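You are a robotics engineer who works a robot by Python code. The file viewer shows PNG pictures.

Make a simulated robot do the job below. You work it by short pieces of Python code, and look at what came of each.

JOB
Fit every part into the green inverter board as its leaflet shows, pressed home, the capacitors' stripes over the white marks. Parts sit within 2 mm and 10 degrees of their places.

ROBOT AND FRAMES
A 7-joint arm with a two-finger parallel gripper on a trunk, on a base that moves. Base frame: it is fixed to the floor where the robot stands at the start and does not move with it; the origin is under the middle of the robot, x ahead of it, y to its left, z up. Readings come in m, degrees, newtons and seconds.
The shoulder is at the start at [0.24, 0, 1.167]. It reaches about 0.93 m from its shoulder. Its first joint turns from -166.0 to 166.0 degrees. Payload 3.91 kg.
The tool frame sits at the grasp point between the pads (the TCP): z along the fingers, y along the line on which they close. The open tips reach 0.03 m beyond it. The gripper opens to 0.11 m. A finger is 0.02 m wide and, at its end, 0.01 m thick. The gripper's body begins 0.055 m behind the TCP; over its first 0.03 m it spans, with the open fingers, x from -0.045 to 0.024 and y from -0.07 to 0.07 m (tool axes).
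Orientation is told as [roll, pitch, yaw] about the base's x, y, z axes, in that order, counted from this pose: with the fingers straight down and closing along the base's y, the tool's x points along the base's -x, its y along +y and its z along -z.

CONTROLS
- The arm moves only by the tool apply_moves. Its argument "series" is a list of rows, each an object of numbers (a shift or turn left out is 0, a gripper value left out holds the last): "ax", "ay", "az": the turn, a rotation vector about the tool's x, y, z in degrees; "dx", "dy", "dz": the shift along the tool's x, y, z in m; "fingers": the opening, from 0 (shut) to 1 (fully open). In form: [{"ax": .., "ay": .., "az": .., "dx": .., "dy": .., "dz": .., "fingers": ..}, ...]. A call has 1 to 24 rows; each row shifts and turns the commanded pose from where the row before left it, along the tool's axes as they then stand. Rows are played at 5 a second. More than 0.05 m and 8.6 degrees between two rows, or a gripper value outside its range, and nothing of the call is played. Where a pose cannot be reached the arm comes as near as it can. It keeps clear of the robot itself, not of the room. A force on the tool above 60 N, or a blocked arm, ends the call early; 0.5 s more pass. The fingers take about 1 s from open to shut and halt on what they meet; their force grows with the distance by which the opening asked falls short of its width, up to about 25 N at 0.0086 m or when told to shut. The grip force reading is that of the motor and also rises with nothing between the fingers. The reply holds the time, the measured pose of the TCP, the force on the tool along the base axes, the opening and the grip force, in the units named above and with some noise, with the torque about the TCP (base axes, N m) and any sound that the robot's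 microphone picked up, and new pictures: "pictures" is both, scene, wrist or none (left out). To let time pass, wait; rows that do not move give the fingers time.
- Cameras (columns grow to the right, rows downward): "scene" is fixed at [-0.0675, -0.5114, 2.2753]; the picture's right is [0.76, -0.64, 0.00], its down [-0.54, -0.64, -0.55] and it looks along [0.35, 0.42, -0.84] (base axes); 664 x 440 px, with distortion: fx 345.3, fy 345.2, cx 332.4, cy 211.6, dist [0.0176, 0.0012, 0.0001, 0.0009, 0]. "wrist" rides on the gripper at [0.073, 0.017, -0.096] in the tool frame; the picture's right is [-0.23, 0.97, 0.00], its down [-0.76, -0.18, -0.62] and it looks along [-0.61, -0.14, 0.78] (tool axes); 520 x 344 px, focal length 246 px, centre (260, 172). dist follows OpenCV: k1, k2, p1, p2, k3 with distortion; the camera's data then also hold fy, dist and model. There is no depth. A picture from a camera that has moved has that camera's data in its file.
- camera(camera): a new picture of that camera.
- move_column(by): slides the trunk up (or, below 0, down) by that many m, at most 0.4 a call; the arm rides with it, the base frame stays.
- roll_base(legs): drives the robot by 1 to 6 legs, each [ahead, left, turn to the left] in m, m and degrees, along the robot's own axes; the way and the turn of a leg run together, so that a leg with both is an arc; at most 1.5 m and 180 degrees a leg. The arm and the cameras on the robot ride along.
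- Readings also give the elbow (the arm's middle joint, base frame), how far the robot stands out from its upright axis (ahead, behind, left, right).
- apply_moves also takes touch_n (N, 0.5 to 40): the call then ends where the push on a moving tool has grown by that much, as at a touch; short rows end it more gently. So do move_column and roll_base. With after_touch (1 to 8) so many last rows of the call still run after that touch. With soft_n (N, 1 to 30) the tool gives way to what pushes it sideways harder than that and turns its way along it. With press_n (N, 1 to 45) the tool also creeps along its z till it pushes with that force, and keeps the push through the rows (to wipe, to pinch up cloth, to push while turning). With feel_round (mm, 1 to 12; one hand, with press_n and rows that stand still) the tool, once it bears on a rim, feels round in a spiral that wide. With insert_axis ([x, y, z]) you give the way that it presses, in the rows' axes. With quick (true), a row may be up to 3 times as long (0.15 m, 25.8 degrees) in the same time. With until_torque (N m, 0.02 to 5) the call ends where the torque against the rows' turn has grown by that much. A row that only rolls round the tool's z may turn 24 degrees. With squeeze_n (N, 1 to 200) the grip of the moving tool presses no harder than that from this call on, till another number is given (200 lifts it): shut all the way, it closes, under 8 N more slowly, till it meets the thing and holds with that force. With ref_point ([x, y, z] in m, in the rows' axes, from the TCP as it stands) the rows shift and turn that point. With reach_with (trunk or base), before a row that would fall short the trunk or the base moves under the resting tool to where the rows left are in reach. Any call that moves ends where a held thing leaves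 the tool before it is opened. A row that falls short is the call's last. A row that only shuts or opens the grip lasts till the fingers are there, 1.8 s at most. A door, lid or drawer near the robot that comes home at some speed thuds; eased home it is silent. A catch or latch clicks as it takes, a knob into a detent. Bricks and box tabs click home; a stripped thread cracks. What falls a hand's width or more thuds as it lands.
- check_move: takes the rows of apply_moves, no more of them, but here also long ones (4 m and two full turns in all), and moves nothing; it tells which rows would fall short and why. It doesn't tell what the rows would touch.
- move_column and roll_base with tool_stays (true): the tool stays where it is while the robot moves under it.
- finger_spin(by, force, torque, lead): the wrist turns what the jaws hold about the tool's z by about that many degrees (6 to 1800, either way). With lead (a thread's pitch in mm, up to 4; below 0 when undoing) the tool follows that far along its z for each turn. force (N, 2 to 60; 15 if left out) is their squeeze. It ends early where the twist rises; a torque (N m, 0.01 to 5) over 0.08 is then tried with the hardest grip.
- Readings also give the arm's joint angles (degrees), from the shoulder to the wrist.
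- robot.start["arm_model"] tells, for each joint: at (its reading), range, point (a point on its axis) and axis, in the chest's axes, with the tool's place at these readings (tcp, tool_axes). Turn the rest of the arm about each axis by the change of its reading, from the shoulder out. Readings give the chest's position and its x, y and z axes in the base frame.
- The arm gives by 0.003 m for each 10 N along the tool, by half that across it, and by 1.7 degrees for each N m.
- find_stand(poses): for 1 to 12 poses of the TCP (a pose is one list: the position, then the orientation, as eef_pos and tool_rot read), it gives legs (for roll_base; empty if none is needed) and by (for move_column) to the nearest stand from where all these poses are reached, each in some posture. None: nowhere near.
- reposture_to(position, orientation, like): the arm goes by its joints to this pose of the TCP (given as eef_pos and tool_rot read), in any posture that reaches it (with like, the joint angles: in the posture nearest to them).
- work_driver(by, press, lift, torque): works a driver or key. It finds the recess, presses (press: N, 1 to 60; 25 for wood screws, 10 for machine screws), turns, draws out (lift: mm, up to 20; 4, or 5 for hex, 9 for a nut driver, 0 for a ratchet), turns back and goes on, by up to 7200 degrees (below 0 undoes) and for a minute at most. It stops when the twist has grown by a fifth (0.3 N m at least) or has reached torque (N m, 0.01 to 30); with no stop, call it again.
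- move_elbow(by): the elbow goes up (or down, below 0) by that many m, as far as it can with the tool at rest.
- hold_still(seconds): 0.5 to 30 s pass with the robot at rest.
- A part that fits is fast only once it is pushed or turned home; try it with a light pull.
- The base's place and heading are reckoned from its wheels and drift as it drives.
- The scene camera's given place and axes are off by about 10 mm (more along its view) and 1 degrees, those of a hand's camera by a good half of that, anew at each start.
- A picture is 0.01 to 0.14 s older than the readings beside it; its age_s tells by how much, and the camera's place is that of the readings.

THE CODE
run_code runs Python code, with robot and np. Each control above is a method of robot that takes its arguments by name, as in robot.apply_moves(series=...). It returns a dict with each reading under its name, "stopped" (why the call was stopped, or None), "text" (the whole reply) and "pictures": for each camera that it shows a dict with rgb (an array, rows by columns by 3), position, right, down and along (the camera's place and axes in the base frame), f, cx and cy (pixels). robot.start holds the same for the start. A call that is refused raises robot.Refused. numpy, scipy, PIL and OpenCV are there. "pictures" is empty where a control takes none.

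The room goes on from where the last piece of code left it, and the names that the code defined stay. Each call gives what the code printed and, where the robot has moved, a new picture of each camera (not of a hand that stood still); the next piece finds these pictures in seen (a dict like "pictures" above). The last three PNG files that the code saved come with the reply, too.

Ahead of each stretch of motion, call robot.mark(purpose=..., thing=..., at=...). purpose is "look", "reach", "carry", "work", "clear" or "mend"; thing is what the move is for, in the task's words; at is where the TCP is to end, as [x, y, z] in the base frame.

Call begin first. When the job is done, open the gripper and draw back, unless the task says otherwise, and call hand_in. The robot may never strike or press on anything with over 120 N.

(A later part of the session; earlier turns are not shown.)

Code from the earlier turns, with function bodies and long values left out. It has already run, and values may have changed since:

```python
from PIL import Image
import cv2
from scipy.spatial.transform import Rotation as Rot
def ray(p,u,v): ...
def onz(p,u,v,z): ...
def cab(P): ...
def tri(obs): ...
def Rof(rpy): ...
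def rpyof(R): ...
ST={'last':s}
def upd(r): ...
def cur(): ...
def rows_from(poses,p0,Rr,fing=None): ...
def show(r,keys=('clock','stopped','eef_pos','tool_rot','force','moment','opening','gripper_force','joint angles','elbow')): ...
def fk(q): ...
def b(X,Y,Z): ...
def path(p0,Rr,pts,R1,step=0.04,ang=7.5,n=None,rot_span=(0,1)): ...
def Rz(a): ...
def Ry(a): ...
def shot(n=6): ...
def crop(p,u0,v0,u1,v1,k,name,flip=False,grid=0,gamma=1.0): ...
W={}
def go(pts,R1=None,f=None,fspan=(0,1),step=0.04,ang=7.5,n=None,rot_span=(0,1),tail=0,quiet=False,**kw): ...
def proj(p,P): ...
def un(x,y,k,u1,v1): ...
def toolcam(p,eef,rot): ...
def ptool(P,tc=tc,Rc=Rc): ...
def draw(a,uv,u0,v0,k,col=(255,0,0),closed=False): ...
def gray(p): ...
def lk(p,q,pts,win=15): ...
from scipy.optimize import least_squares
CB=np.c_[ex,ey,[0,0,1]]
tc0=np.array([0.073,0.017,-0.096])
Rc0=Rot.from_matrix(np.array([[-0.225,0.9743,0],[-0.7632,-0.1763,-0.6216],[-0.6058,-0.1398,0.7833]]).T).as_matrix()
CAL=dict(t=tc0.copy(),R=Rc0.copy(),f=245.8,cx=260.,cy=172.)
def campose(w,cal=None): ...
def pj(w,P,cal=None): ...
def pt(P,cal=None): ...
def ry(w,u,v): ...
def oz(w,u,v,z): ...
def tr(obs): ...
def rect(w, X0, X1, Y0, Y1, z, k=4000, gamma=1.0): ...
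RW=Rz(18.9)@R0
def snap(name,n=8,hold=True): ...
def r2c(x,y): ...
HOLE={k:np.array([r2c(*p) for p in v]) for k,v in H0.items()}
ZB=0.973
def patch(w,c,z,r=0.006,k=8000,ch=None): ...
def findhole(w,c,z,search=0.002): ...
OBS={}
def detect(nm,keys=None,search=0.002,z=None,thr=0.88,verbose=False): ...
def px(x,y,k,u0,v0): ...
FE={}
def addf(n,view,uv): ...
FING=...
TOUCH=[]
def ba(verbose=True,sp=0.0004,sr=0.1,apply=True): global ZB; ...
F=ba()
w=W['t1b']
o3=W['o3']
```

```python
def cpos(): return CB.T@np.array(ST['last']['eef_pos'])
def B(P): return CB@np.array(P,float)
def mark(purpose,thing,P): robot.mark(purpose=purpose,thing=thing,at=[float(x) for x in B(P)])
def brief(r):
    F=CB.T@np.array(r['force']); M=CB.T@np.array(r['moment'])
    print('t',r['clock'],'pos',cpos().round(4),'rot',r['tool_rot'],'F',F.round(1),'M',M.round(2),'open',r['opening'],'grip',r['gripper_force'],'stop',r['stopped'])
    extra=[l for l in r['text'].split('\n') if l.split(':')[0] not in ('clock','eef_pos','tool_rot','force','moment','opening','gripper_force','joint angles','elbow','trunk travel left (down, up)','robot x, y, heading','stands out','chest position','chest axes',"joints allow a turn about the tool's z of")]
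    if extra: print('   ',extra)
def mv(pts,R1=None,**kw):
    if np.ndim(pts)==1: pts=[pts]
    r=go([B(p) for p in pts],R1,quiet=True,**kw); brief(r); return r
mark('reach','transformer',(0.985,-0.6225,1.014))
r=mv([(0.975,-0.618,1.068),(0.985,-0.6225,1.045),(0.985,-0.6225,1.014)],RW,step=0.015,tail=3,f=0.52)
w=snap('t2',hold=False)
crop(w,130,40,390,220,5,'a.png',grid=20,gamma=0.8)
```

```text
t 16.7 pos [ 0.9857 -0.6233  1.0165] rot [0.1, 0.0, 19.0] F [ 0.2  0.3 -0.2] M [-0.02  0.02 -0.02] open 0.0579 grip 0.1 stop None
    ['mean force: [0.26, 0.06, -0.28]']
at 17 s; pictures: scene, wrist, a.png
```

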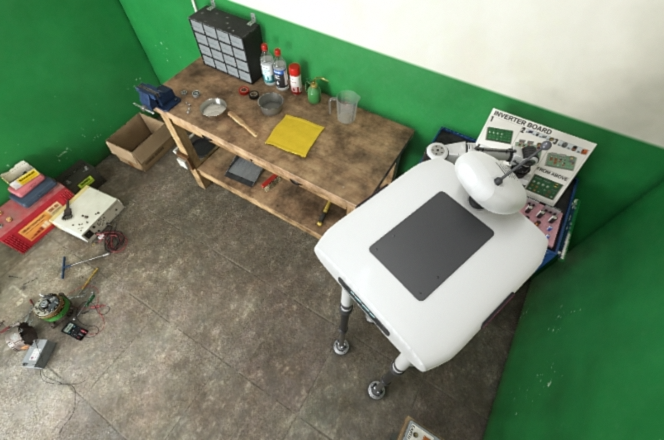

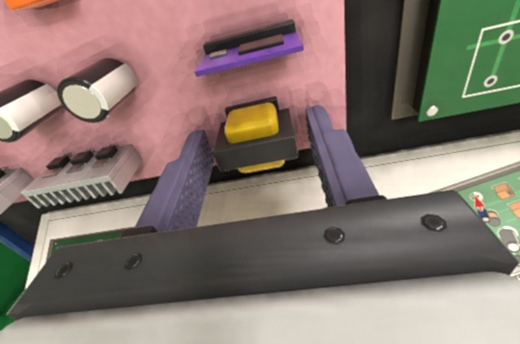

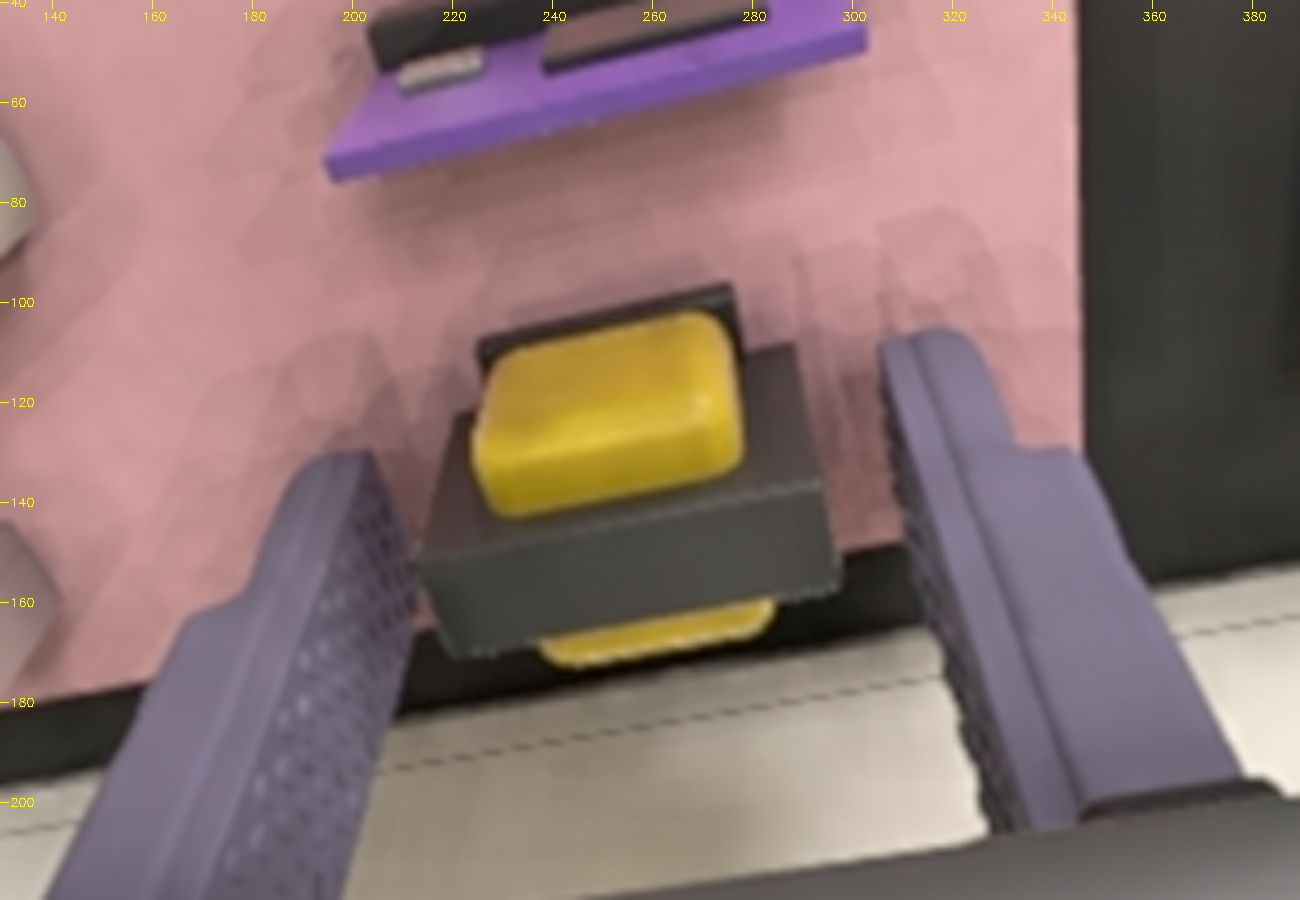

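```python
detect('t2',verbose=True)
for n in ('trb','trf'): FE.pop(n)
for n,a,c in [('tFL',(860,738),(821,482)),('tFR',(424,822),(418,564)),('tBR',(463,945),(455,660)),('tBL',(905,852),(842,585)),('tbFL',(860,577),(793,343)),('tbFR',(470,655),(455,414)),('tpL',(785,511),(731,283)),('tpR',(491,573),(477,339))]:
    addf(n,'t1b',px(*a,9,170,60)); addf(n,'t2',px(*c,5,130,40))
addf('modc','t2',px(330,182,5,130,40))
FING+=[(np.array([.01,-.029,.03]),px(371,451,5,130,40)),(np.array([.01,.029,.03]),px(880,343,5,130,40))]
F=ba()
for n,P in F.items():
    if n[0] in'tm': print(n,P)
print(cpos())
```

```text
tr 1 [ 1.42 -0.28] [490.14  80.8 ] [  0.94 113.32 179.51]
t [-2.2047  2.8883  0.2564] +- [0.6307 0.6952 0.6646] rot deg [ 0.8327 -0.4856  0.183 ] +- [0.2725 0.2393 0.214 ] z 0.9761163480152832 +- 1.293612549615495 tilt [0.0066 0.0042]
o3 24 rms 0.10 [-0.12 -0.22 -0.19] [-0.05  0.03  0.  ]
t1b 9 rms 0.35 [0.53 0.02 0.48] [-0.03 -0.02  0.03]
t2 1 rms 0.33 [-0.34  0.19 -0.24] [ 0.05 -0.02 -0.05]
modc [ 0.9415 -0.6388  1.006 ]
tFL [ 0.979  -0.6024  1.0071]
tFR [ 0.9799 -0.6447  1.0063]
tBR [ 1.0094 -0.6538  0.9845]
tBL [ 0.9973 -0.6019  0.9996]
tbFL [ 0.9791 -0.6025  0.9754]
tbFR [ 0.9764 -0.6429  0.9809]
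tpL [ 0.97   -0.6083  0.976 ]
tpR [ 0.9672 -0.637   0.9826]
[ 0.9857 -0.6233  1.0165]
at 17 s; pictures: none, as the robot has not moved
```

```python
def trmodel(x):
    X,Y,z0,h,wd,dp,pw,pd,yaw=x
    L={'tFL':(-dp/2,wd/2,h),'tFR':(-dp/2,-wd/2,h),'tBR':(dp/2,-wd/2,h),'tBL':(dp/2,wd/2,h),'tbFL':(-dp/2,wd/2,0),'tbFR':(-dp/2,-wd/2,0),'tpL':(-pd/2,pw/2,0),'tpR':(-pd/2,-pw/2,0)}
    return {k:np.array([X,Y,z0])+Rz(yaw)@np.array(v) for k,v in L.items()}
TFE={n:FE.pop(n) for n in ['tFL','tFR','tBR','tBL','tbFL','tbFR','tpL','tpR']}
def f_(x):
    M=trmodel(x); return np.concatenate([pj(W[v],M[n])[0]-uv for n in M for v,uv in TFE[n].items()])
res=least_squares(f_,[0.985,-0.6225,0.976,0.031,0.042,0.014,0.03,0.031,0],x_scale=[1e-3]*8+[1]); print(res.x,np.round(res.fun,1))
for z0 in (0.974,0.976,0.978):
    r2=least_squares(lambda x:f_(np.r_[x[:2],z0,x[2:]]),np.delete(res.x,2),x_scale=[1e-3]*7+[1]); print(z0,r2.x,r2.cost)
print(cpos(), W['t2']['fix'])
```

```text
[ 0.9866 -0.6237  0.9738  0.0321  0.0429  0.0133  0.031   0.0312  0.5677] [ 0.4  0.2  0.1 -0.2 -0.4  0.6 -0.6 -0.2  0.5 -0.9  0.5 -0.2 -1.2  0.5 -0.3  0.4  0.3 -0.5  0.4 -0.2 -0.3  0.   0.1  0.6  0.  -0.5  0.1 -0.   0.2 -0.4  0.1
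  0.5]
0.974 [ 0.9865 -0.6236  0.032   0.0428  0.0133  0.031   0.0312  0.5664] 3.0736437038159248
0.976 [ 0.9854 -0.6233  0.0316  0.0423  0.0131  0.0306  0.0308  0.5563] 3.224932109757971
0.978 [ 0.9844 -0.623   0.0311  0.0417  0.013   0.0301  0.0304  0.5459] 3.630161141812403
[ 0.9857 -0.6233  1.0165] [-0.0003  0.0002 -0.0002  0.0009 -0.0004 -0.0009]
at 17 s; pictures: none, as the robot has not moved
```

```python
CMD={'p':np.array(ST['last']['eef_pos'],float),'R':Rof(ST['last']['tool_rot'])}
def ccmd(): return CB.T@CMD['p']
def play(poses,fing=None,pre=(),post=(),**kw):
    rows=list(pre)+rows_from(poses,CMD['p'],CMD['R'],fing)+list(post)
    assert len(rows)<=24,len(rows)
    r=upd(robot.apply_moves(series=rows,**kw))
    for q in rows:
        if 'fingers' in q: ST['f']=q['fingers']
    if poses: CMD['p'],CMD['R']=poses[-1][0].copy(),poses[-1][1].copy()
    brief(r); print('    err mm',((cpos()-ccmd())*1e3).round(1))
    return r
def mv(pts,R1=None,f=None,fspan=(0,1),step=0.04,ang=7.5,n=None,tail=0,pre=(),rot_span=(0,1),**kw):
    if np.ndim(pts)==1: pts=[pts]
    ps=path(CMD['p'],CMD['R'],[B(p) for p in pts],CMD['R'] if R1 is None else R1,step=step,ang=ang,n=n,rot_span=rot_span); k=len(ps); fing=None
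    if f is not None:
        f0=ST['f']; fing=[f0+(f-f0)*np.clip(((i+1)/k-fspan[0])/(fspan[1]-fspan[0]),0,1) for i in range(k)]
    return play(ps,fing,pre=pre,post=[{'dx':0.0}]*tail,**kw)
mark('reach','transformer',ccmd())
r=play([],pre=[{'fingers':0.0}])
w=snap('t3',hold=False)
mark('carry','transformer',(0.975,-0.4815,1.017))
r=mv(ccmd()+[0,0,0.022],step=0.006,tail=2)
w=snap('t4',hold=False)
Image.fromarray(np.vstack([crop(W[k],170,70,350,190,6,None,grid=20,gamma=0.8) for k in('t3','t4')])).save('a.png')
```

```text
t 18.3 pos [ 0.9857 -0.6232  1.0164] rot [0.0, 0.0, 19.0] F [ 0.1  0.2 -0.2] M [ 0.01  0.02 -0.03] open 0.0435 grip 25.2 stop None
    ['mean force: [0.17, 0.09, -0.06]']
    err mm [-0.1  0.1 -0.1]
t 19.8 pos [ 0.985  -0.6235  1.0388] rot [0.1, 0.0, 19.0] F [-0.1  0.3 -1.7] M [-0.   -0.04  0.01] open 0.0435 grip 24.5 stop None
    ['mean force: [0.05, 0.26, -1.15]']
    err mm [-0.7 -0.2  0.3]
at 20 s; pictures: scene, wrist, a.png
```

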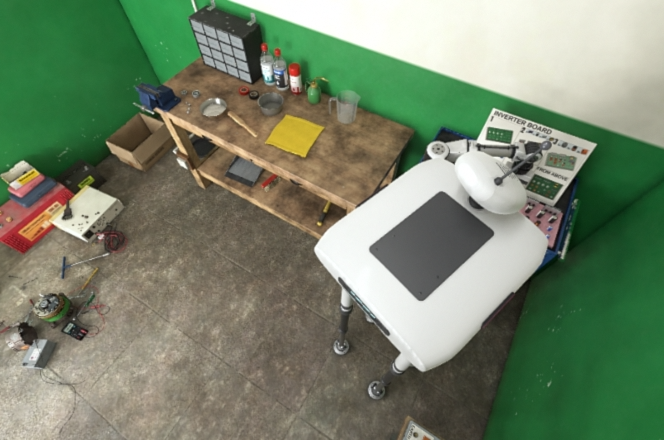

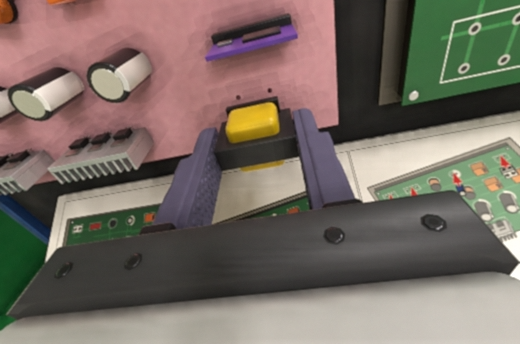

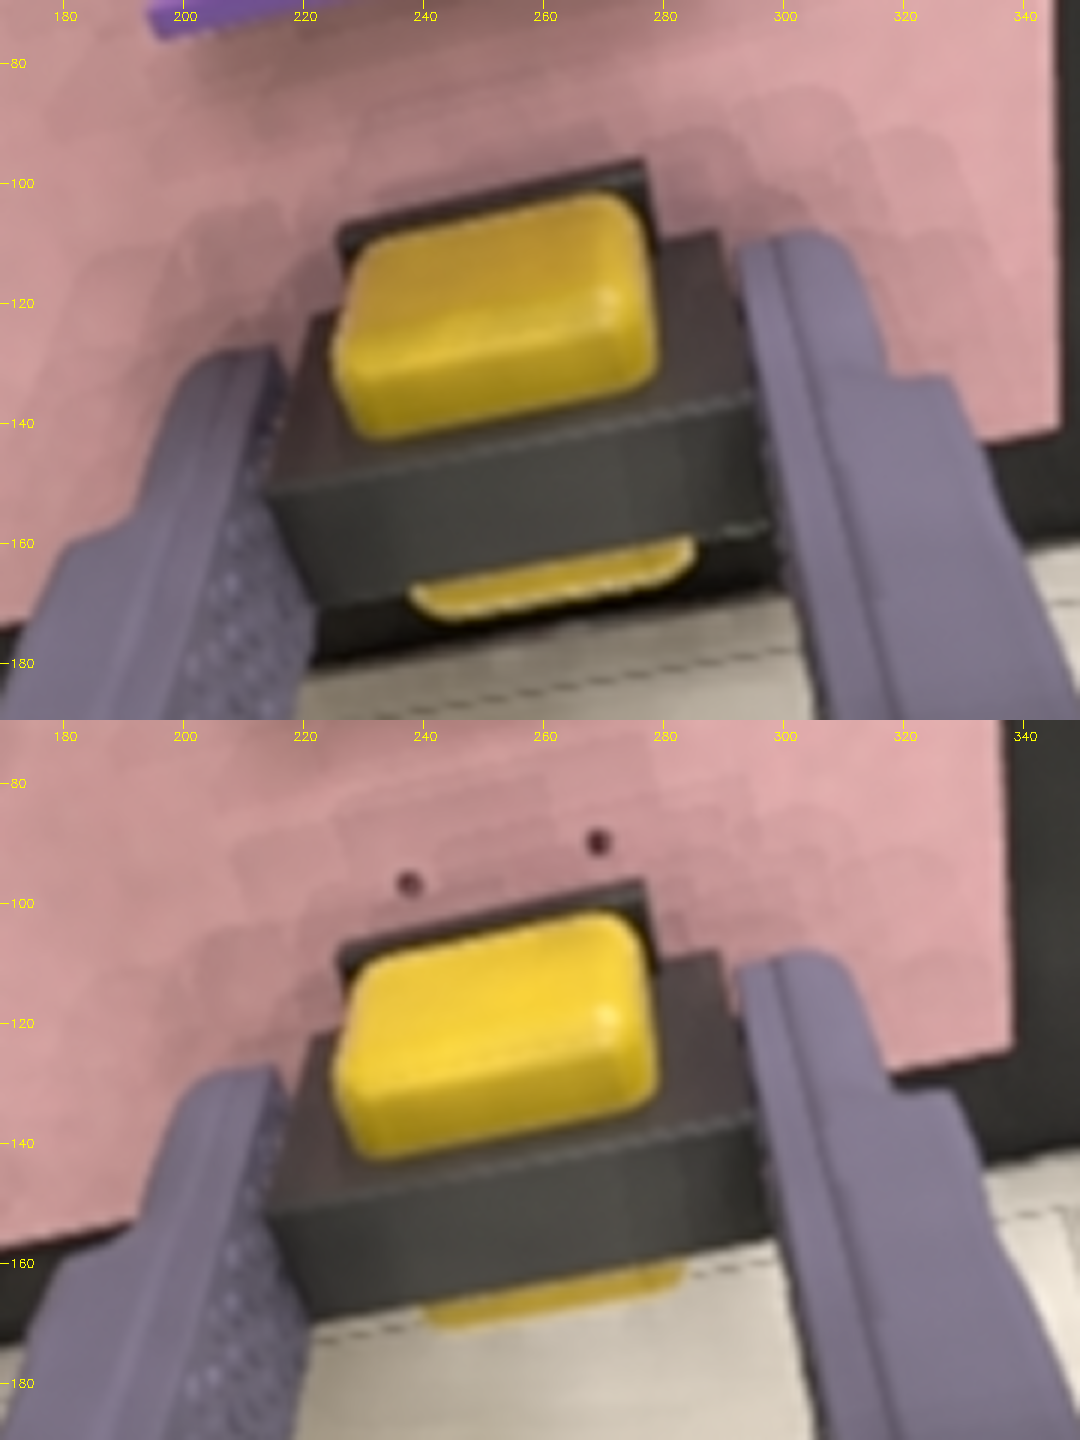

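```python
def findfoam(w,c,z,search=0.003):
    k=8000; a,g=patch(w,c,z,r=0.003+search,k=k,ch=0)
    if a is None: return None
    gg=np.arange(-18,19)/k; rr=np.hypot(*np.meshgrid(gg,gg))
    m=(rr<0.0023).astype(np.float32); T=-np.exp(-rr**2/(2*0.0009**2)); T=((T-(T*m).sum()/m.sum())*m).astype(np.float32)
    cc=cv2.matchTemplate(a,T,cv2.TM_CCORR); i,j=np.unravel_index(cc.argmax(),cc.shape)
    if i in(0,cc.shape[0]-1) or j in(0,cc.shape[1]-1): return None
    di=0.5*(cc[i-1,j]-cc[i+1,j])/(cc[i-1,j]-2*cc[i,j]+cc[i+1,j]); dj=0.5*(cc[i,j-1]-cc[i,j+1])/(cc[i,j-1]-2*cc[i,j]+cc[i,j+1])
    sub=a[i:i+37,j:j+37]; ncc=np.corrcoef(sub[m>0],T[m>0])[0,1]
    P=np.array([c[0]+g[i+18]+di/k,c[1]+g[j+18]+dj/k,z])
    return P,pj(w,P)[0],ncc
w=W['t4']
detect('t4',verbose=True)
hs=[findfoam(w,oz(w,u,v,0.975)[:2],0.975,0.002) for u,v in [(269.2,89.8),(237.7,96.8)]]
for h in hs: print(h)
for z in (0.972,0.974,0.976): 
    a,c=[oz(w,*h[1],z) for h in hs]; print(z,a,c,np.linalg.norm(a-c))
addf('foamc','t1b',px(1226,770,9,170,60)); addf('foamc','t4',px(1013,1050-720,6,170,70)); addf('foamc','t3',px(1060,427,6,170,70))
F=ba(); print(F['foamc'])
for z in (0.972,0.974,0.976): 
    a,c=[oz(w,*h[1],z) for h in hs]; print(z,a,c,np.linalg.norm(a-c))
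print(HOLE['tr'])
```

```text
tr 0 [-0.79 -0.83] [503.48  59.44] [  0.96 119.48 186.41]
tr 1 [-0.72 -0.69] [463.54  67.99] [  0.96 120.95 184.02]
tr 3 [-0.66 -0.67] [474.44  28.27] [  0.94 120.23 187.53]
(array([ 0.9741, -0.613 ,  0.975 ]), array([269.2044,  89.9667]), np.float64(0.9670050943307027))
(array([ 0.9739, -0.6345,  0.975 ]), array([237.6615,  96.7123]), np.float64(0.8726268344765647))
0.972 [ 0.9752 -0.6131  0.972 ] [ 0.975  -0.6351  0.972 ] 0.021971517226437535
0.974 [ 0.9745 -0.613   0.974 ] [ 0.9742 -0.6347  0.974 ] 0.021701228645206388
0.976 [ 0.9737 -0.6129  0.976 ] [ 0.9735 -0.6343  0.976 ] 0.02143094006397546
t [-2.5583  2.8523  0.0447] +- [0.5844 0.6571 0.6536] rot deg [ 0.7945 -0.3251  0.2197] +- [0.2586 0.2147 0.2105] z 0.9757224032094735 +- 1.164722215712322 tilt [-0.0029 -0.0031]
o3 24 rms 0.11 [-0.19 -0.23 -0.18] [-0.01  0.04 -0.02]
t1b 9 rms 0.20 [ 0.43 -0.02  0.21] [-0.02 -0.02  0.  ]
t2 1 rms 0.18 [-0.49  0.05 -0.29] [-0.02  0.   -0.  ]
t3 0 rms 0.10 [0.   0.1  0.02] [ 0.01 -0.    0.  ]
t4 3 rms 0.16 [0.22 0.1  0.23] [ 0.03 -0.02 -0.01]
[ 1.0122 -0.5686  0.972 ]
0.972 [ 0.9754 -0.613   0.972 ] [ 0.9752 -0.635   0.972 ] 0.02200301347205614
0.974 [ 0.9747 -0.6129  0.974 ] [ 0.9745 -0.6346  0.974 ] 0.021733044407498993
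0.976 [ 0.974  -0.6128  0.976 ] [ 0.9737 -0.6342  0.976 ] 0.021463075342941847
[[ 0.9874 -0.4713]
 [ 0.9874 -0.4932]
 [ 0.9654 -0.4713]
 [ 0.9654 -0.4932]]
at 20 s; pictures: none, as the robot has not moved
```

```python
ZF=0.972
r=mv([(0.984,-0.605,1.05),(0.977,-0.50,1.05),(0.9758,-0.4814,1.0425)],step=0.03,tail=3)
w=snap('t5',hold=False)
detect('t5',verbose=True)
crop(w,130,0,520,200,4,'a.png',grid=20,gamma=0.8)
```

```text
t 21.9 pos [ 0.9731 -0.4809  1.0424] rot [0.1, 0.0, 19.0] F [ 0.4  0.3 -0.6] M [0.02 0.02 0.01] open 0.0435 grip 24.9 stop None
    ['mean force: [0.12, 0.07, -1.19]']
    err mm [-2.7  0.5 -0.1]
hs2 2 [-1.12  0.01] [358.32  98.02] [  0.98 125.74 184.09]
tr 2 [-1.14  0.05] [268.48  91.8 ] [  0.97 141.17 146.55]
tr 3 [-1.14 -0.04] [237.16  98.9 ] [  0.95 131.09 136.2 ]
bc4 0 [-1.16 -0.01] [350.85  16.15] [  0.94 127.98 177.47]
bc4 1 [-1.12  0.16] [332.64  20.92] [  0.95 131.51 180.83]
mod 0 [-1.12  0.1 ] [258.39  28.27] [  0.97 156.53 178.01]
mod 1 [-1.15  0.09] [217.53  39.18] [  0.96 141.06 171.31]
mod 2 [-1.16  0.06] [200.16  43.76] [  0.96 140.86 172.38]
at 22 s; pictures: scene, wrist, a.png
```

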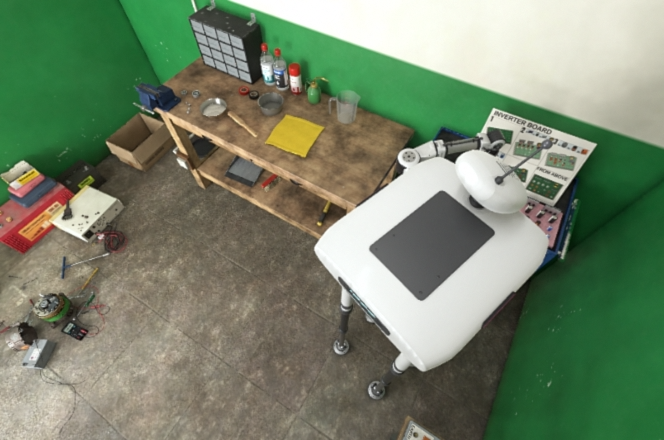

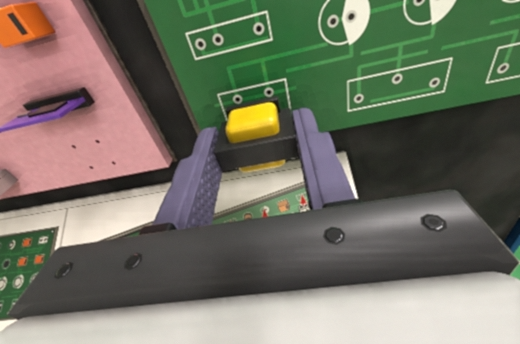

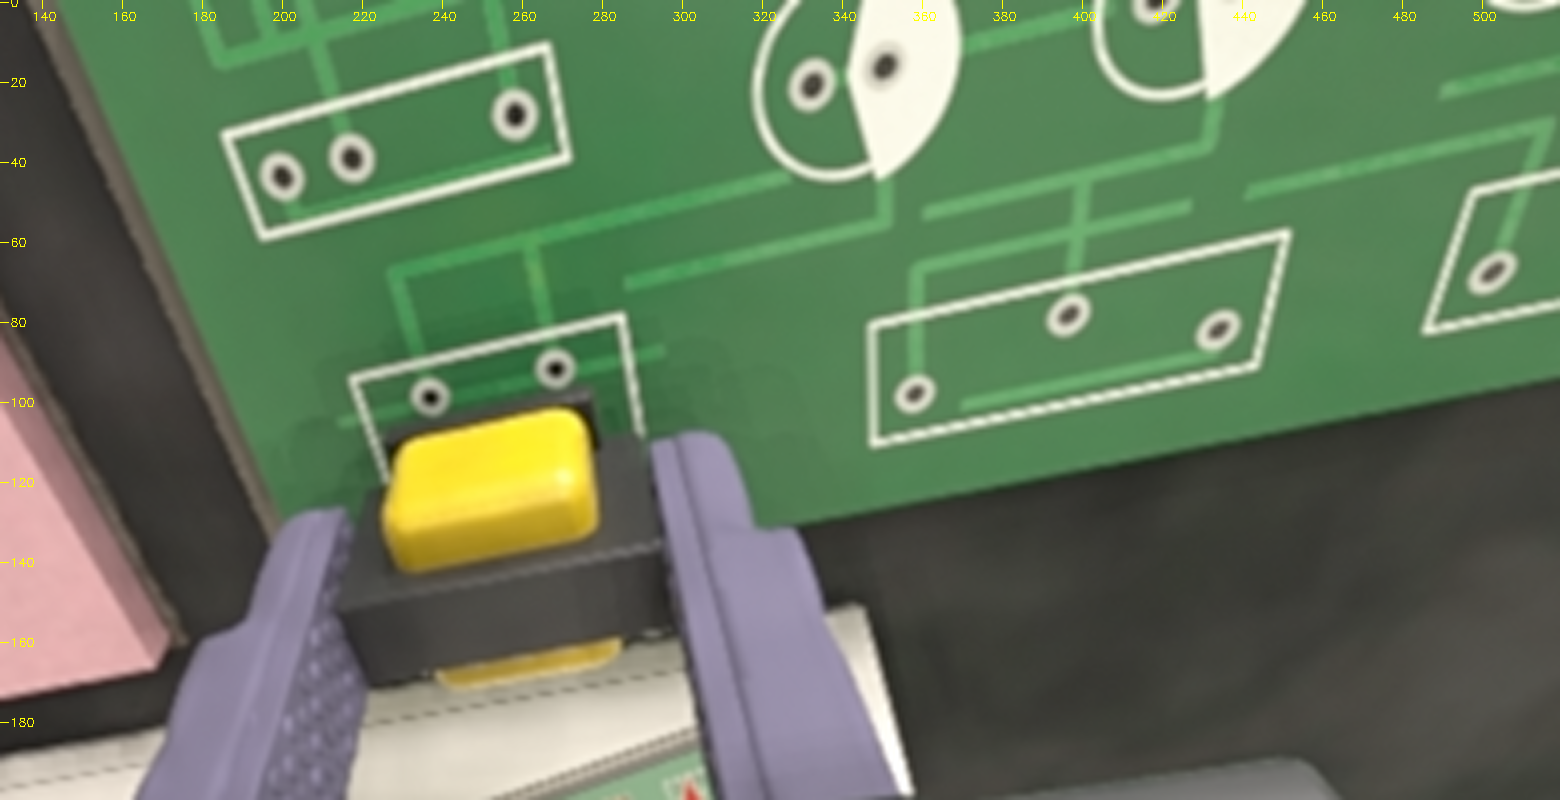

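```python
detect('t5',search=0.0035,verbose=False); print(OBS['t5'].keys())
HOLE['hs2'][0]=oz(w,434,82,ZB)[:2]; HOLE['hs2'][1]=oz(w,396.5,78,ZB)[:2]; HOLE['hs1']=HOLE['hs2']+(oz(w,502.5,67.5,ZB)[:2]-HOLE['hs2'][2])
HOLE['hs1'][:,0]+=0.001;HOLE['hs2'][:2,0]+=0.001
detect('t5'); detect('o3',thr=0.75); print(OBS['t5'].keys())
addf('fh1','t4',hs[0][1]);addf('fh2','t4',hs[1][1])
for n,c in (('fh1',(0.9754,-0.613)),('fh2',(0.9752,-0.635))):
    h=findfoam(w,c,ZF); print(h); addf(n,'t5',h[1])
addf('foamc','t5',px(157,668,4,130,0))
F=ba(sp=0.0008); print(F['foamc'],F['fh1'],F['fh2'])
for v in ['o3','t1b','t2','t3','t4','t5']:
    ww=W[v]; R=Rof(ww['rot']); d=CB.T@(ww['position']-(ww['eef']+R@tc0))
    Rg=np.c_[ww['right'],ww['down'],ww['along']]; dr=CB.T@Rot.from_matrix(Rg@(R@Rc0).T).as_rotvec(degrees=True)
    print(v,'given-eef',(d*1e3).round(2),dr.round(2))
print(HOLE['tr'])
```

```text
dict_keys([('hs2', 0), ('hs2', 1), ('hs2', 2), ('tr', 2), ('tr', 3), ('bc4', 0), ('bc4', 1), ('mod', 0), ('mod', 1), ('mod', 2)])
dict_keys([('hs1', 2), ('hs2', 0), ('hs2', 1), ('hs2', 2), ('tr', 2), ('tr', 3), ('bc4', 0), ('bc4', 1), ('mod', 0), ('mod', 1), ('mod', 2)])
(array([ 0.9743, -0.6128,  0.972 ]), array([ 97.1492, 141.0505]), np.float64(0.9733199037297834))
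(array([ 0.9743, -0.6348,  0.972 ]), array([ 73.3821, 146.1732]), np.float64(0.9685809816454082))
t [-2.699   2.3959 -0.1213] +- [0.5541 0.5534 0.6557] rot deg [ 0.7204 -0.2295  0.0067] +- [0.1744 0.1998 0.2081] z 0.9759682875462611 +- 1.139016756124296 tilt [ 0.0405 -0.0022]
o3 27 rms 0.12 [-0.23 -0.59 -0.14] [-0.01  0.01 -0.01]
t1b 9 rms 0.20 [ 0.39 -0.12  0.24] [-0.02  0.03 -0.  ]
t2 1 rms 0.15 [-0.71  0.18 -0.41] [ 0.   -0.01 -0.03]
t3 0 rms 0.08 [-0.19  0.27 -0.07] [0. 0. 0.]
t4 3 rms 0.13 [0.21 0.24 0.21] [ 0.01 -0.01  0.03]
t5 11 rms 0.21 [ 0.51 -0.    0.16] [-0.01 -0.02  0.01]
[ 1.0117 -0.5684  0.972 ] [ 0.9753 -0.6129  0.9719] [ 0.9753 -0.6349  0.9718]
o3 given-eef [ 0.09  0.06 -1.33] [-0.15 -0.07 -0.12]
t1b given-eef [ 1.82 -0.75 -0.34] [-0.08  0.08 -0.07]
t2 given-eef [ 0.93 -0.69 -1.93] [-0.04 -0.12 -0.12]
t3 given-eef [ 1.06 -0.79 -1.8 ] [ 0.02 -0.12 -0.12]
t4 given-eef [ 0.9  -0.47 -1.23] [-0.06 -0.08 -0.13]
t5 given-eef [ 1.53 -0.79 -0.53] [ 0.09 -0.06 -0.12]
[[ 0.9866 -0.4712]
 [ 0.9867 -0.4932]
 [ 0.9646 -0.4713]
 [ 0.9647 -0.4933]]
at 22 s; pictures: none, as the robot has not moved
```

```python
def track(a,c,uv,z,r=0.007,k=4000,search=0.003):
    # follow a flat patch at height z from view a to view c
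    wa,wc=W[a],W[c]; P=oz(wa,*uv,z); best=[]
    A=[patch(wa,P[:2],z,r,k,ch)[0] for ch in range(3)]; C=[patch(wc,P[:2],z,r+search,k,ch)[0] for ch in range(3)]
    if A[0] is None or C[0] is None: return None
    cc=cv2.matchTemplate(np.dstack(C),np.dstack(A),cv2.TM_CCOEFF_NORMED); i,j=np.unravel_index(cc.argmax(),cc.shape)
    if i in(0,cc.shape[0]-1) or j in(0,cc.shape[1]-1): return None
    di=0.5*(cc[i-1,j]-cc[i+1,j])/(cc[i-1,j]-2*cc[i,j]+cc[i+1,j]); dj=0.5*(cc[i,j-1]-cc[i,j+1])/(cc[i,j-1]-2*cc[i,j]+cc[i,j+1])
    d=(np.array([i+di,j+dj])-(cc.shape[0]-1)/2)/k
    return pj(wc,P+np.r_[d,0])[0],cc.max(),d*1e3
print(detect('t3').keys(),detect('t2').keys())
for n,uv,z,r_ in [('cap1top',(104,82),1.0055,0.009),('cap2top',(27,105),1.0055,0.009),('screwBR',(413,96),0.978,0.005),('foamc2',(338,125),0.972,0.005),('modtl',(297,36),1.0065,0.002),('modtr',(206.5,58),1.0065,0.002)]:
    addf(n,'t4',uv)
    for v in ('t1b','t2','t3','t5','o3'):
        t=track('t4',v,uv,z,r_); 
        if t is not None and t[1]>0.9: addf(n,v,t[0]); print(n,v,t)
FE.pop('foamc'); 
for n in ('modtl','modtr'): FE[n]={k:v for k,v in FE[n].items() if k in('t2','t3','t4')}
F=ba(sp=0.0008)
def truep(v): return CB.T@W[v]['eef']+W[v]['fix'][:3]
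def intool(v,P):
    o,R=campose(W[v]); return CAL['t']+CAL['R']@(R.T@(P-o))
for n,h in (('fh1',2),('fh2',3)):
    print(n,F[n],'pin in tool',intool('t3',F[n]),intool('t2',F[n]),'hole in tool now',intool('t5',np.r_[HOLE['tr'][h],ZB]))
```

```text
dict_keys([('tr', 1)]) dict_keys([('tr', 1)])
cap1top t1b (array([138.5698, 121.0416]), np.float32(0.9767809), array([-0.1477, -0.0579]))
cap1top t2 (array([77.9256, 99.6511]), np.float32(0.9875687), array([-0.2314, -0.266 ]))
cap1top t3 (array([77.7936, 99.7257]), np.float32(0.9830399), array([ 0.3753, -0.5087]))
cap1top o3 (array([151.9623, 147.4672]), np.float32(0.9451433), array([-0.1885, -0.1451]))
screwBR t1b (array([356.5956, 126.0047]), np.float32(0.9768695), array([-0.2083,  0.0157]))
screwBR t2 (array([431.3678, 111.4445]), np.float32(0.9895308), array([-0.0782, -0.1242]))
screwBR t3 (array([431.431 , 111.3724]), np.float32(0.9869399), array([0.3151, 0.0948]))
screwBR o3 (array([310.1153, 174.7866]), np.float32(0.9430937), array([-0.3914,  0.2591]))
foamc2 t1b (array([305.528, 145.329]), np.float32(0.9931691), array([0.2218, 0.0709]))
foamc2 t3 (array([345.8674, 141.7242]), np.float32(0.9984938), array([0.4303, 0.0254]))
foamc2 t5 (array([169.4247, 166.9078]), np.float32(0.90300184), array([-0.1729,  0.686 ]))
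modtl t1b (array([266.3065,  94.5341]), np.float32(0.96027), array([-0.4146,  0.1593]))
modtl t2 (array([302.9058,  47.7444]), np.float32(0.987591), array([-0.165, -0.027]))
modtl t3 (array([302.7504,  47.7901]), np.float32(0.98802096), array([0.3271, 0.0992]))
modtr t1b (array([207.6591, 106.7177]), np.float32(0.9017588), array([-0.5566,  0.1783]))
modtr t2 (array([196.2538,  72.7464]), np.float32(0.9818378), array([-0.2482, -0.0609]))
modtr t3 (array([196.1269,  72.7842]), np.float32(0.9860758), array([ 0.2883, -0.0411]))
t [-2.6687  2.3859 -0.1058] +- [0.5513 0.5433 0.6547] rot deg [ 0.726  -0.2413 -0.0105] +- [0.1714 0.1981 0.2063] z 0.9760153531612826 +- 1.1052964424653855 tilt [0.0461 0.0078]
o3 27 rms 0.12 [-0.17 -0.58 -0.1 ] [-0.02  0.01 -0.01]
t1b 9 rms 0.22 [ 0.45 -0.09  0.3 ] [-0.04  0.02  0.  ]
t2 1 rms 0.12 [-0.54  0.25 -0.42] [-0. -0. -0.]
t3 1 rms 0.13 [-0.47  0.22 -0.32] [ 0.04 -0.01 -0.  ]
t4 3 rms 0.13 [0.18 0.2  0.39] [-0.01 -0.01  0.  ]
t5 11 rms 0.16 [ 0.54 -0.02  0.15] [ 0.   -0.01  0.01]
fh1 [ 0.9754 -0.613   0.9718] pin in tool [0.0098 0.01   0.0443] [0.0097 0.01   0.0443] hole in tool now [0.009  0.0095 0.0665]
fh2 [ 0.9754 -0.6351  0.9717] pin in tool [ 0.0098 -0.0121  0.0444] [ 0.0098 -0.0121  0.0444] hole in tool now [ 0.0089 -0.0124  0.0665]
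at 22 s; pictures: none, as the robot has not moved
```

```python
def shift2d(a,c,uv,half=(14,10),search=5):
    k=4; u,v=int(uv[0]),int(uv[1])
    up=lambda w,hx,hy: cv2.resize(w['rgb'][v-hy:v+hy,u-hx:u+hx].astype(np.float32),None,fx=k,fy=k,interpolation=cv2.INTER_CUBIC)
    def g(x):
        x=np.log(np.clip(x,0,255)+15); return np.dstack([cv2.Sobel(x,cv2.CV_32F,1,0,ksize=5),cv2.Sobel(x,cv2.CV_32F,0,1,ksize=5)])
    A=g(up(W[a],*half)); C=g(up(W[c],half[0]+search,half[1]+search))
    cc=sum(cv2.matchTemplate(C[...,i],A[...,i],cv2.TM_CCORR) for i in range(6)); i,j=np.unravel_index(cc.argmax(),cc.shape)
    i=np.clip(i,1,cc.shape[0]-2);j=np.clip(j,1,cc.shape[1]-2)
    di=0.5*(cc[i-1,j]-cc[i+1,j])/(cc[i-1,j]-2*cc[i,j]+cc[i+1,j]); dj=0.5*(cc[i,j-1]-cc[i,j+1])/(cc[i,j-1]-2*cc[i,j]+cc[i,j+1])
    return np.array([j+dj,i+di])/k-search
for c in ('t3','t4','t5'): print(c,[shift2d('t2',c,uv,(9,9)).round(2) for uv in [(270,108),(232,115),(234,138),(272,130)]])
mark('carry','transformer',(0.9755,-0.482,1.02))
r=mv(ccmd()+[-0.0005,-0.0005,-0.0105],step=0.003,tail=2,touch_n=3)
w=snap('t6',hold=False); detect('t6',verbose=True)
crop(w,130,0,520,200,4,'a.png',grid=20,gamma=0.8)
```

```text
t3 [array([ 0.97, -0.15]), array([ 0.89, -0.31]), array([ 0.84, -0.15]), array([ 0.98, -0.15])]
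t4 [array([ 0.95, -0.24]), array([ 0.95, -0.45]), array([ 0.92, -0.18]), array([ 0.99, -0.14])]
t5 [array([ 0.96, -0.26]), array([ 0.58, -0.05]), array([ 0.84, -0.21]), array([ 0.97, -0.17])]
t 23.5 pos [ 0.9751 -0.4818  1.0329] rot [0.1, 0.0, 19.0] F [-0.3 -0.1 -1.4] M [-0.   -0.03 -0.02] open 0.0435 grip 25.1 stop None
    ['mean force: [-0.27, 0.15, -1.04]']
    err mm [-0.2  0.1  0.9]
hs2 0 [1.22 0.88] [445.8   86.36] [  0.96 119.84 182.14]
hs2 1 [1.19 0.74] [406.3   82.43] [  0.95 121.7  185.07]
hs2 2 [1.2  0.56] [365.16 102.98] [  0.96 123.77 182.42]
bc4 0 [0.86 0.48] [358.61  16.61] [  0.92 120.75 174.8 ]
bc4 1 [0.82 0.47] [339.14  21.6 ] [  0.93 129.53 180.85]
mod 0 [0.81 0.15] [259.7  29.5] [  0.96 165.2  172.98]
mod 1 [ 0.78 -0.03] [216.09  41.08] [  0.94 129.89 169.79]
mod 2 [ 0.81 -0.14] [197.59  46.  ] [  0.95 134.54 171.28]
at 24 s; pictures: scene, wrist, a.png
```

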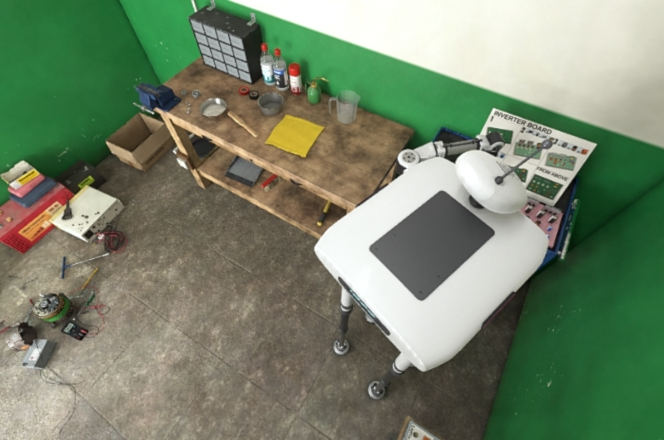

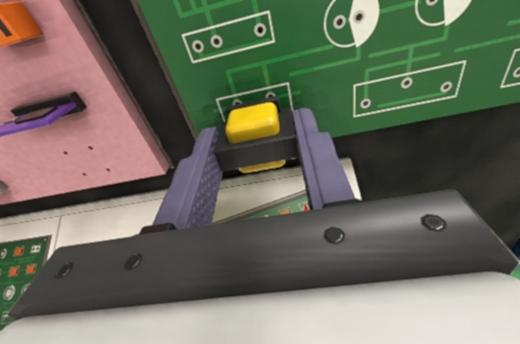

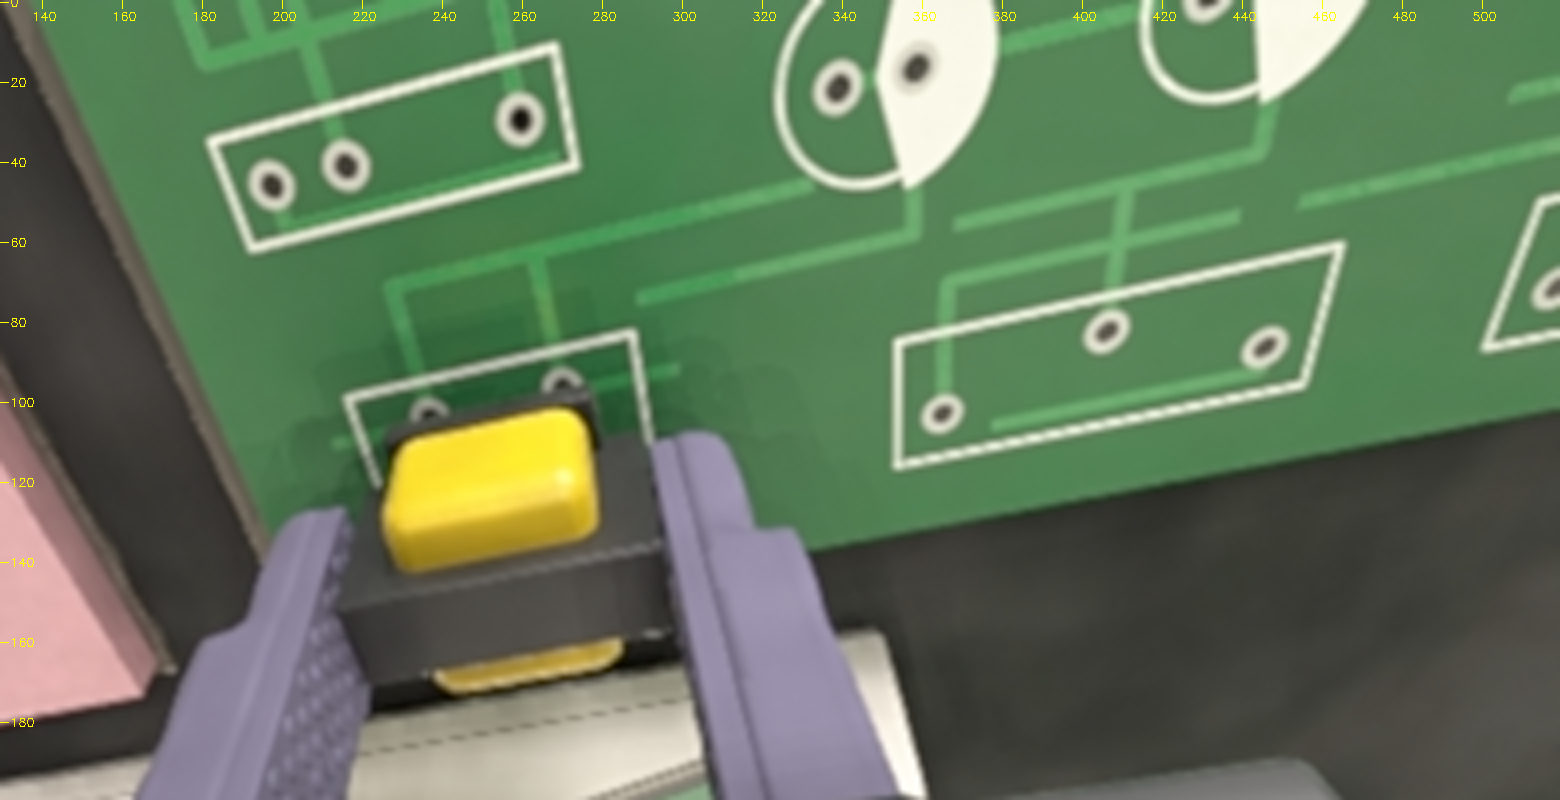

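```python
def pnp(nm,extra=(),sp=0.001,sr=0.1,quiet=False):
    w=W[nm]; o=OBS.get(nm,{})
    P=np.array([np.r_[HOLE[k][i],ZB] for k,i in o]+[e[0] for e in extra]); U=np.array(list(o.values())+[e[1] for e in extra])
    sc_=np.r_[[sp]*3,[np.radians(sr)]*3]
    f=lambda x: np.r_[((pj(dict(rot=w['rot'],eef=w['eef'],fix=x*sc_),P)-U)/0.12).ravel(),x]
    res=least_squares(f,np.zeros(6),loss='soft_l1',f_scale=2); w['fix']=res.x*sc_
    if not quiet: print(nm,'n',len(P),'fix',(w['fix'][:3]*1e3).round(2),np.degrees(w['fix'][3:]).round(2),'rms px %.2f'%(0.12*np.sqrt(np.mean(res.fun[:-6]**2))))
pnp('t6')
for h in (2,3): print(intool('t6',np.r_[HOLE['tr'][h],ZB])*1e3)
for n in ('fh1','fh2'):
    p=intool('t2',F[n]); 
    J=np.array([(pt(p-[0,0,.01]+d)-pt(p-[0,0,.01]))[0]/1e-4 for d in np.eye(3)[:2]*1e-4]).T
    print('pin',(p+np.r_[np.linalg.solve(J,[0.95,-0.22]),0])*1e3)
```

```text
t6 n 8 fix [-0.63 -0.18 -1.11] [0.   0.01 0.01] rms px 0.04
[ 9.8093 10.6199 55.7989]
[  9.727  -11.3261  55.76  ]
pin [ 9.7618 10.5719 44.2889]
pin [  9.8194 -11.4743  44.3577]
at 24 s; pictures: none, as the robot has not moved
```

```python
def down(d,nrows,dx=0,dy=0,**kw):
    p0=CMD['p'].copy(); ps=[(p0+B([dx*min(1,(i+1)/2),dy*min(1,(i+1)/2),-d*(i+1)/nrows]),CMD['R']) for i in range(nrows)]
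    return play(ps,**kw)
mark('work','transformer',(0.9751,-0.4818,1.0215))
r=down(0.0114,8,touch_n=4); print(r['text'])
w=snap('t7',hold=False); detect('t7'); pnp('t7')
for h in (2,3): print(intool('t7',np.r_[HOLE['tr'][h],ZB])*1e3)
crop(w,170,70,350,190,6,'a.png',grid=20,gamma=0.8)
```

```text
t 25.5 pos [ 0.9733 -0.4812  1.02  ] rot [0.1, -0.1, 19.2] F [2.5 0.7 0.5] M [ 0.01 -0.06  0.01] open 0.0435 grip 24.9 stop None
    err mm [-2.   0.7 -0.6]
clock: 25.5
eef_pos: [1.0767, -0.14, 1.02]
tool_rot: [0.1, -0.1, 19.2]
force: [2.1, 1.5, 0.5]
moment: [0.03, -0.05, 0.01]
opening: 0.0435
gripper_force: 24.9
joint angles: [-81.2, 92.8, 83.4, 113.5, -95.1, -94.9, -51.4]
elbow: [0.7589, 0.0195, 1.1921]
joints allow a turn about the tool's z of: [220.0, -120.0]
trunk travel left (down, up): [-0.683, 0.0]
robot x, y, heading: [0.4258, -0.3287, 0.7]
stands out: [0.7, 0.34, 0.416, 0.34]
chest position: [0.5686, -0.3306, 1.17]
chest axes: [[1.0, 0.0067, 0.0], [-0.0067, 1.0, 0.0], [0.0, 0.0, 1.0]]
t7 n 8 fix [ 0.59 -0.56  0.89] [ 0.01  0.01 -0.18] rms px 0.05
[ 9.3043 10.3997 44.883 ]
[  9.2272 -11.5464  44.8419]
at 25 s; pictures: scene, wrist, a.png
```

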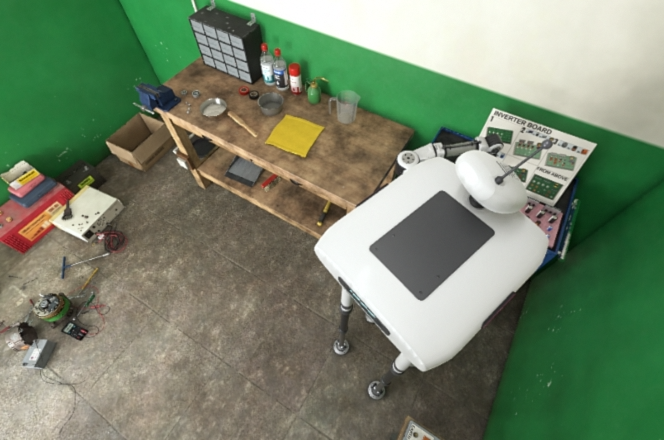

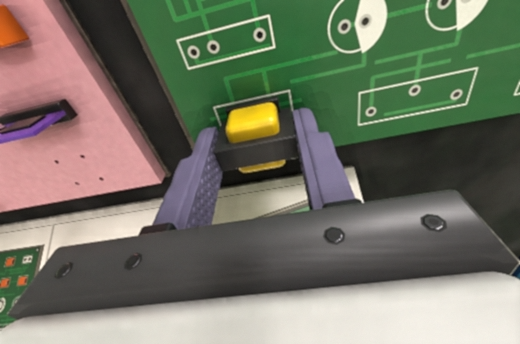

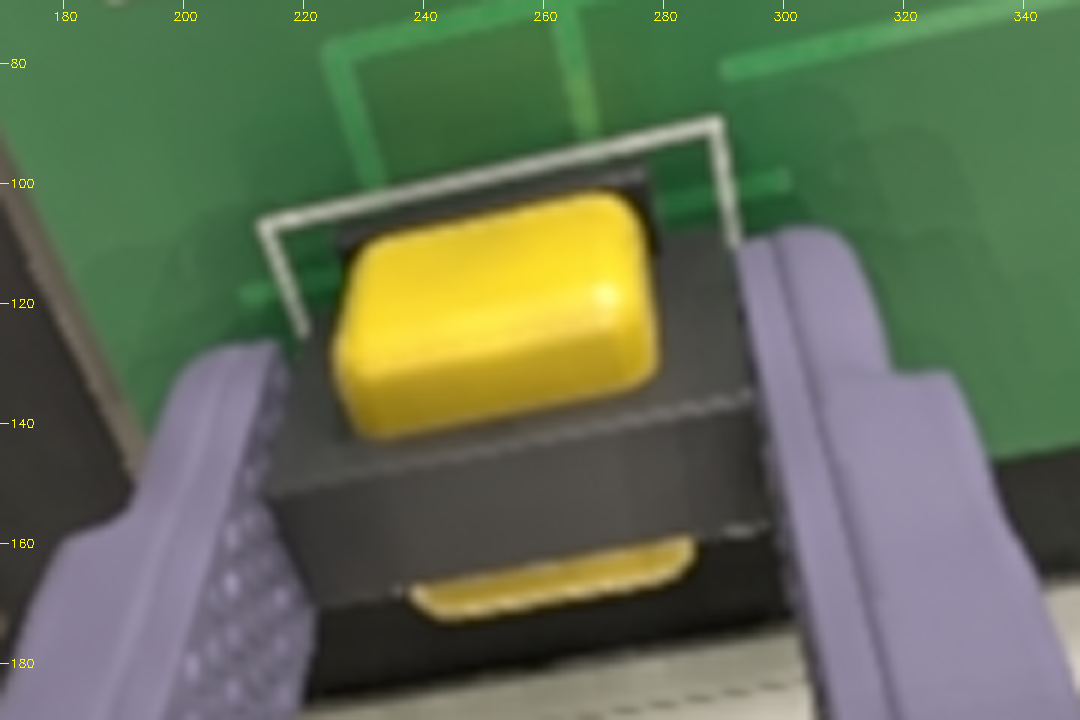

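```python
r=upd(robot.apply_moves(series=[{'dx':0.0}]*4,press_n=15)); brief(r)
w=snap('t8',hold=False); detect('t8'); pnp('t8')
for h in (2,3): print(intool('t8',np.r_[HOLE['tr'][h],ZB])*1e3)
print(shift2d('t6','t8',(252,122),(22,14)))
crop(w,170,70,350,190,6,'a.png',grid=20,gamma=0.8)
```

```text
t 26.4 pos [ 0.9744 -0.4821  1.019 ] rot [0.1, -0.1, 19.0] F [ 0.9 -0.5 14.1] M [0.02 0.05 0.  ] open 0.0435 grip 24.7 stop None
    ['mean force: [1.55, 0.49, 9.13]', 'heard: snap']
t8 n 8 fix [0.15 0.17 0.91] [-0.02  0.03  0.02] rms px 0.05
[ 9.9208 10.5819 43.8978]
[  9.842  -11.3642  43.8655]
[-0.107 -0.033]
at 26 s; pictures: scene, wrist, a.png
```

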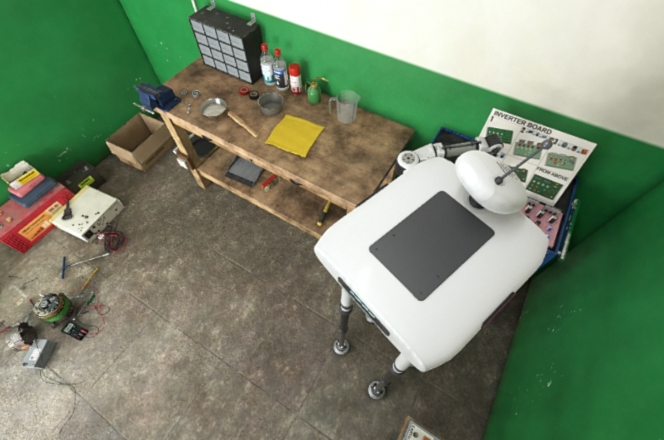

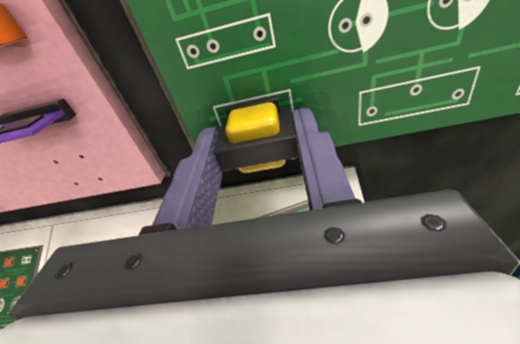

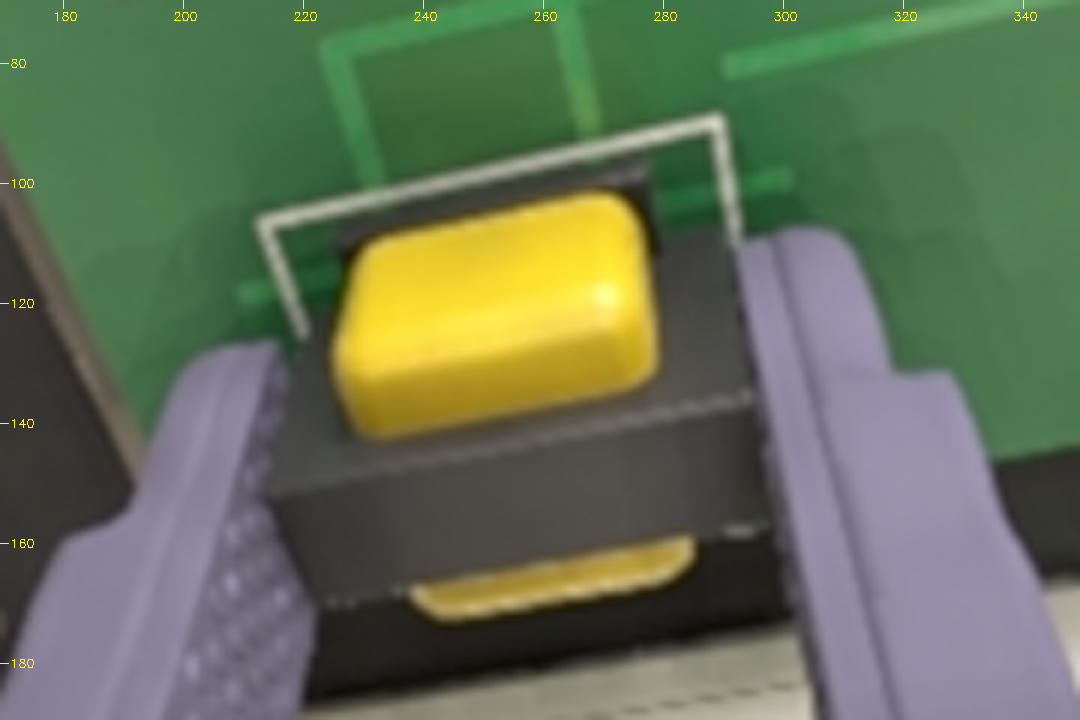

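```python
r=upd(robot.apply_moves(series=[{'dz':-0.0025},{'dz':-0.0025},{'dx':0.0},{'dx':0.0}])); brief(r)
w=snap('t9',hold=False,n=4); detect('t9'); pnp('t9')
for h in (2,3): print(intool('t9',np.r_[HOLE['tr'][h],ZB])*1e3)
```

```text
t 27.3 pos [ 0.9745 -0.4821  1.019 ] rot [0.1, -0.1, 19.0] F [ 2.3  1.2 -1.6] M [-0.03 -0.06 -0.06] open 0.0435 grip 24.3 stop None
    ['mean force: [1.98, 2.19, -1.78]']
t9 n 8 fix [0.06 0.19 0.92] [-0.01  0.02  0.03] rms px 0.05
[ 9.9189 10.5882 43.9133]
[  9.8427 -11.3579  43.877 ]
at 27 s; pictures: scene, wrist
```

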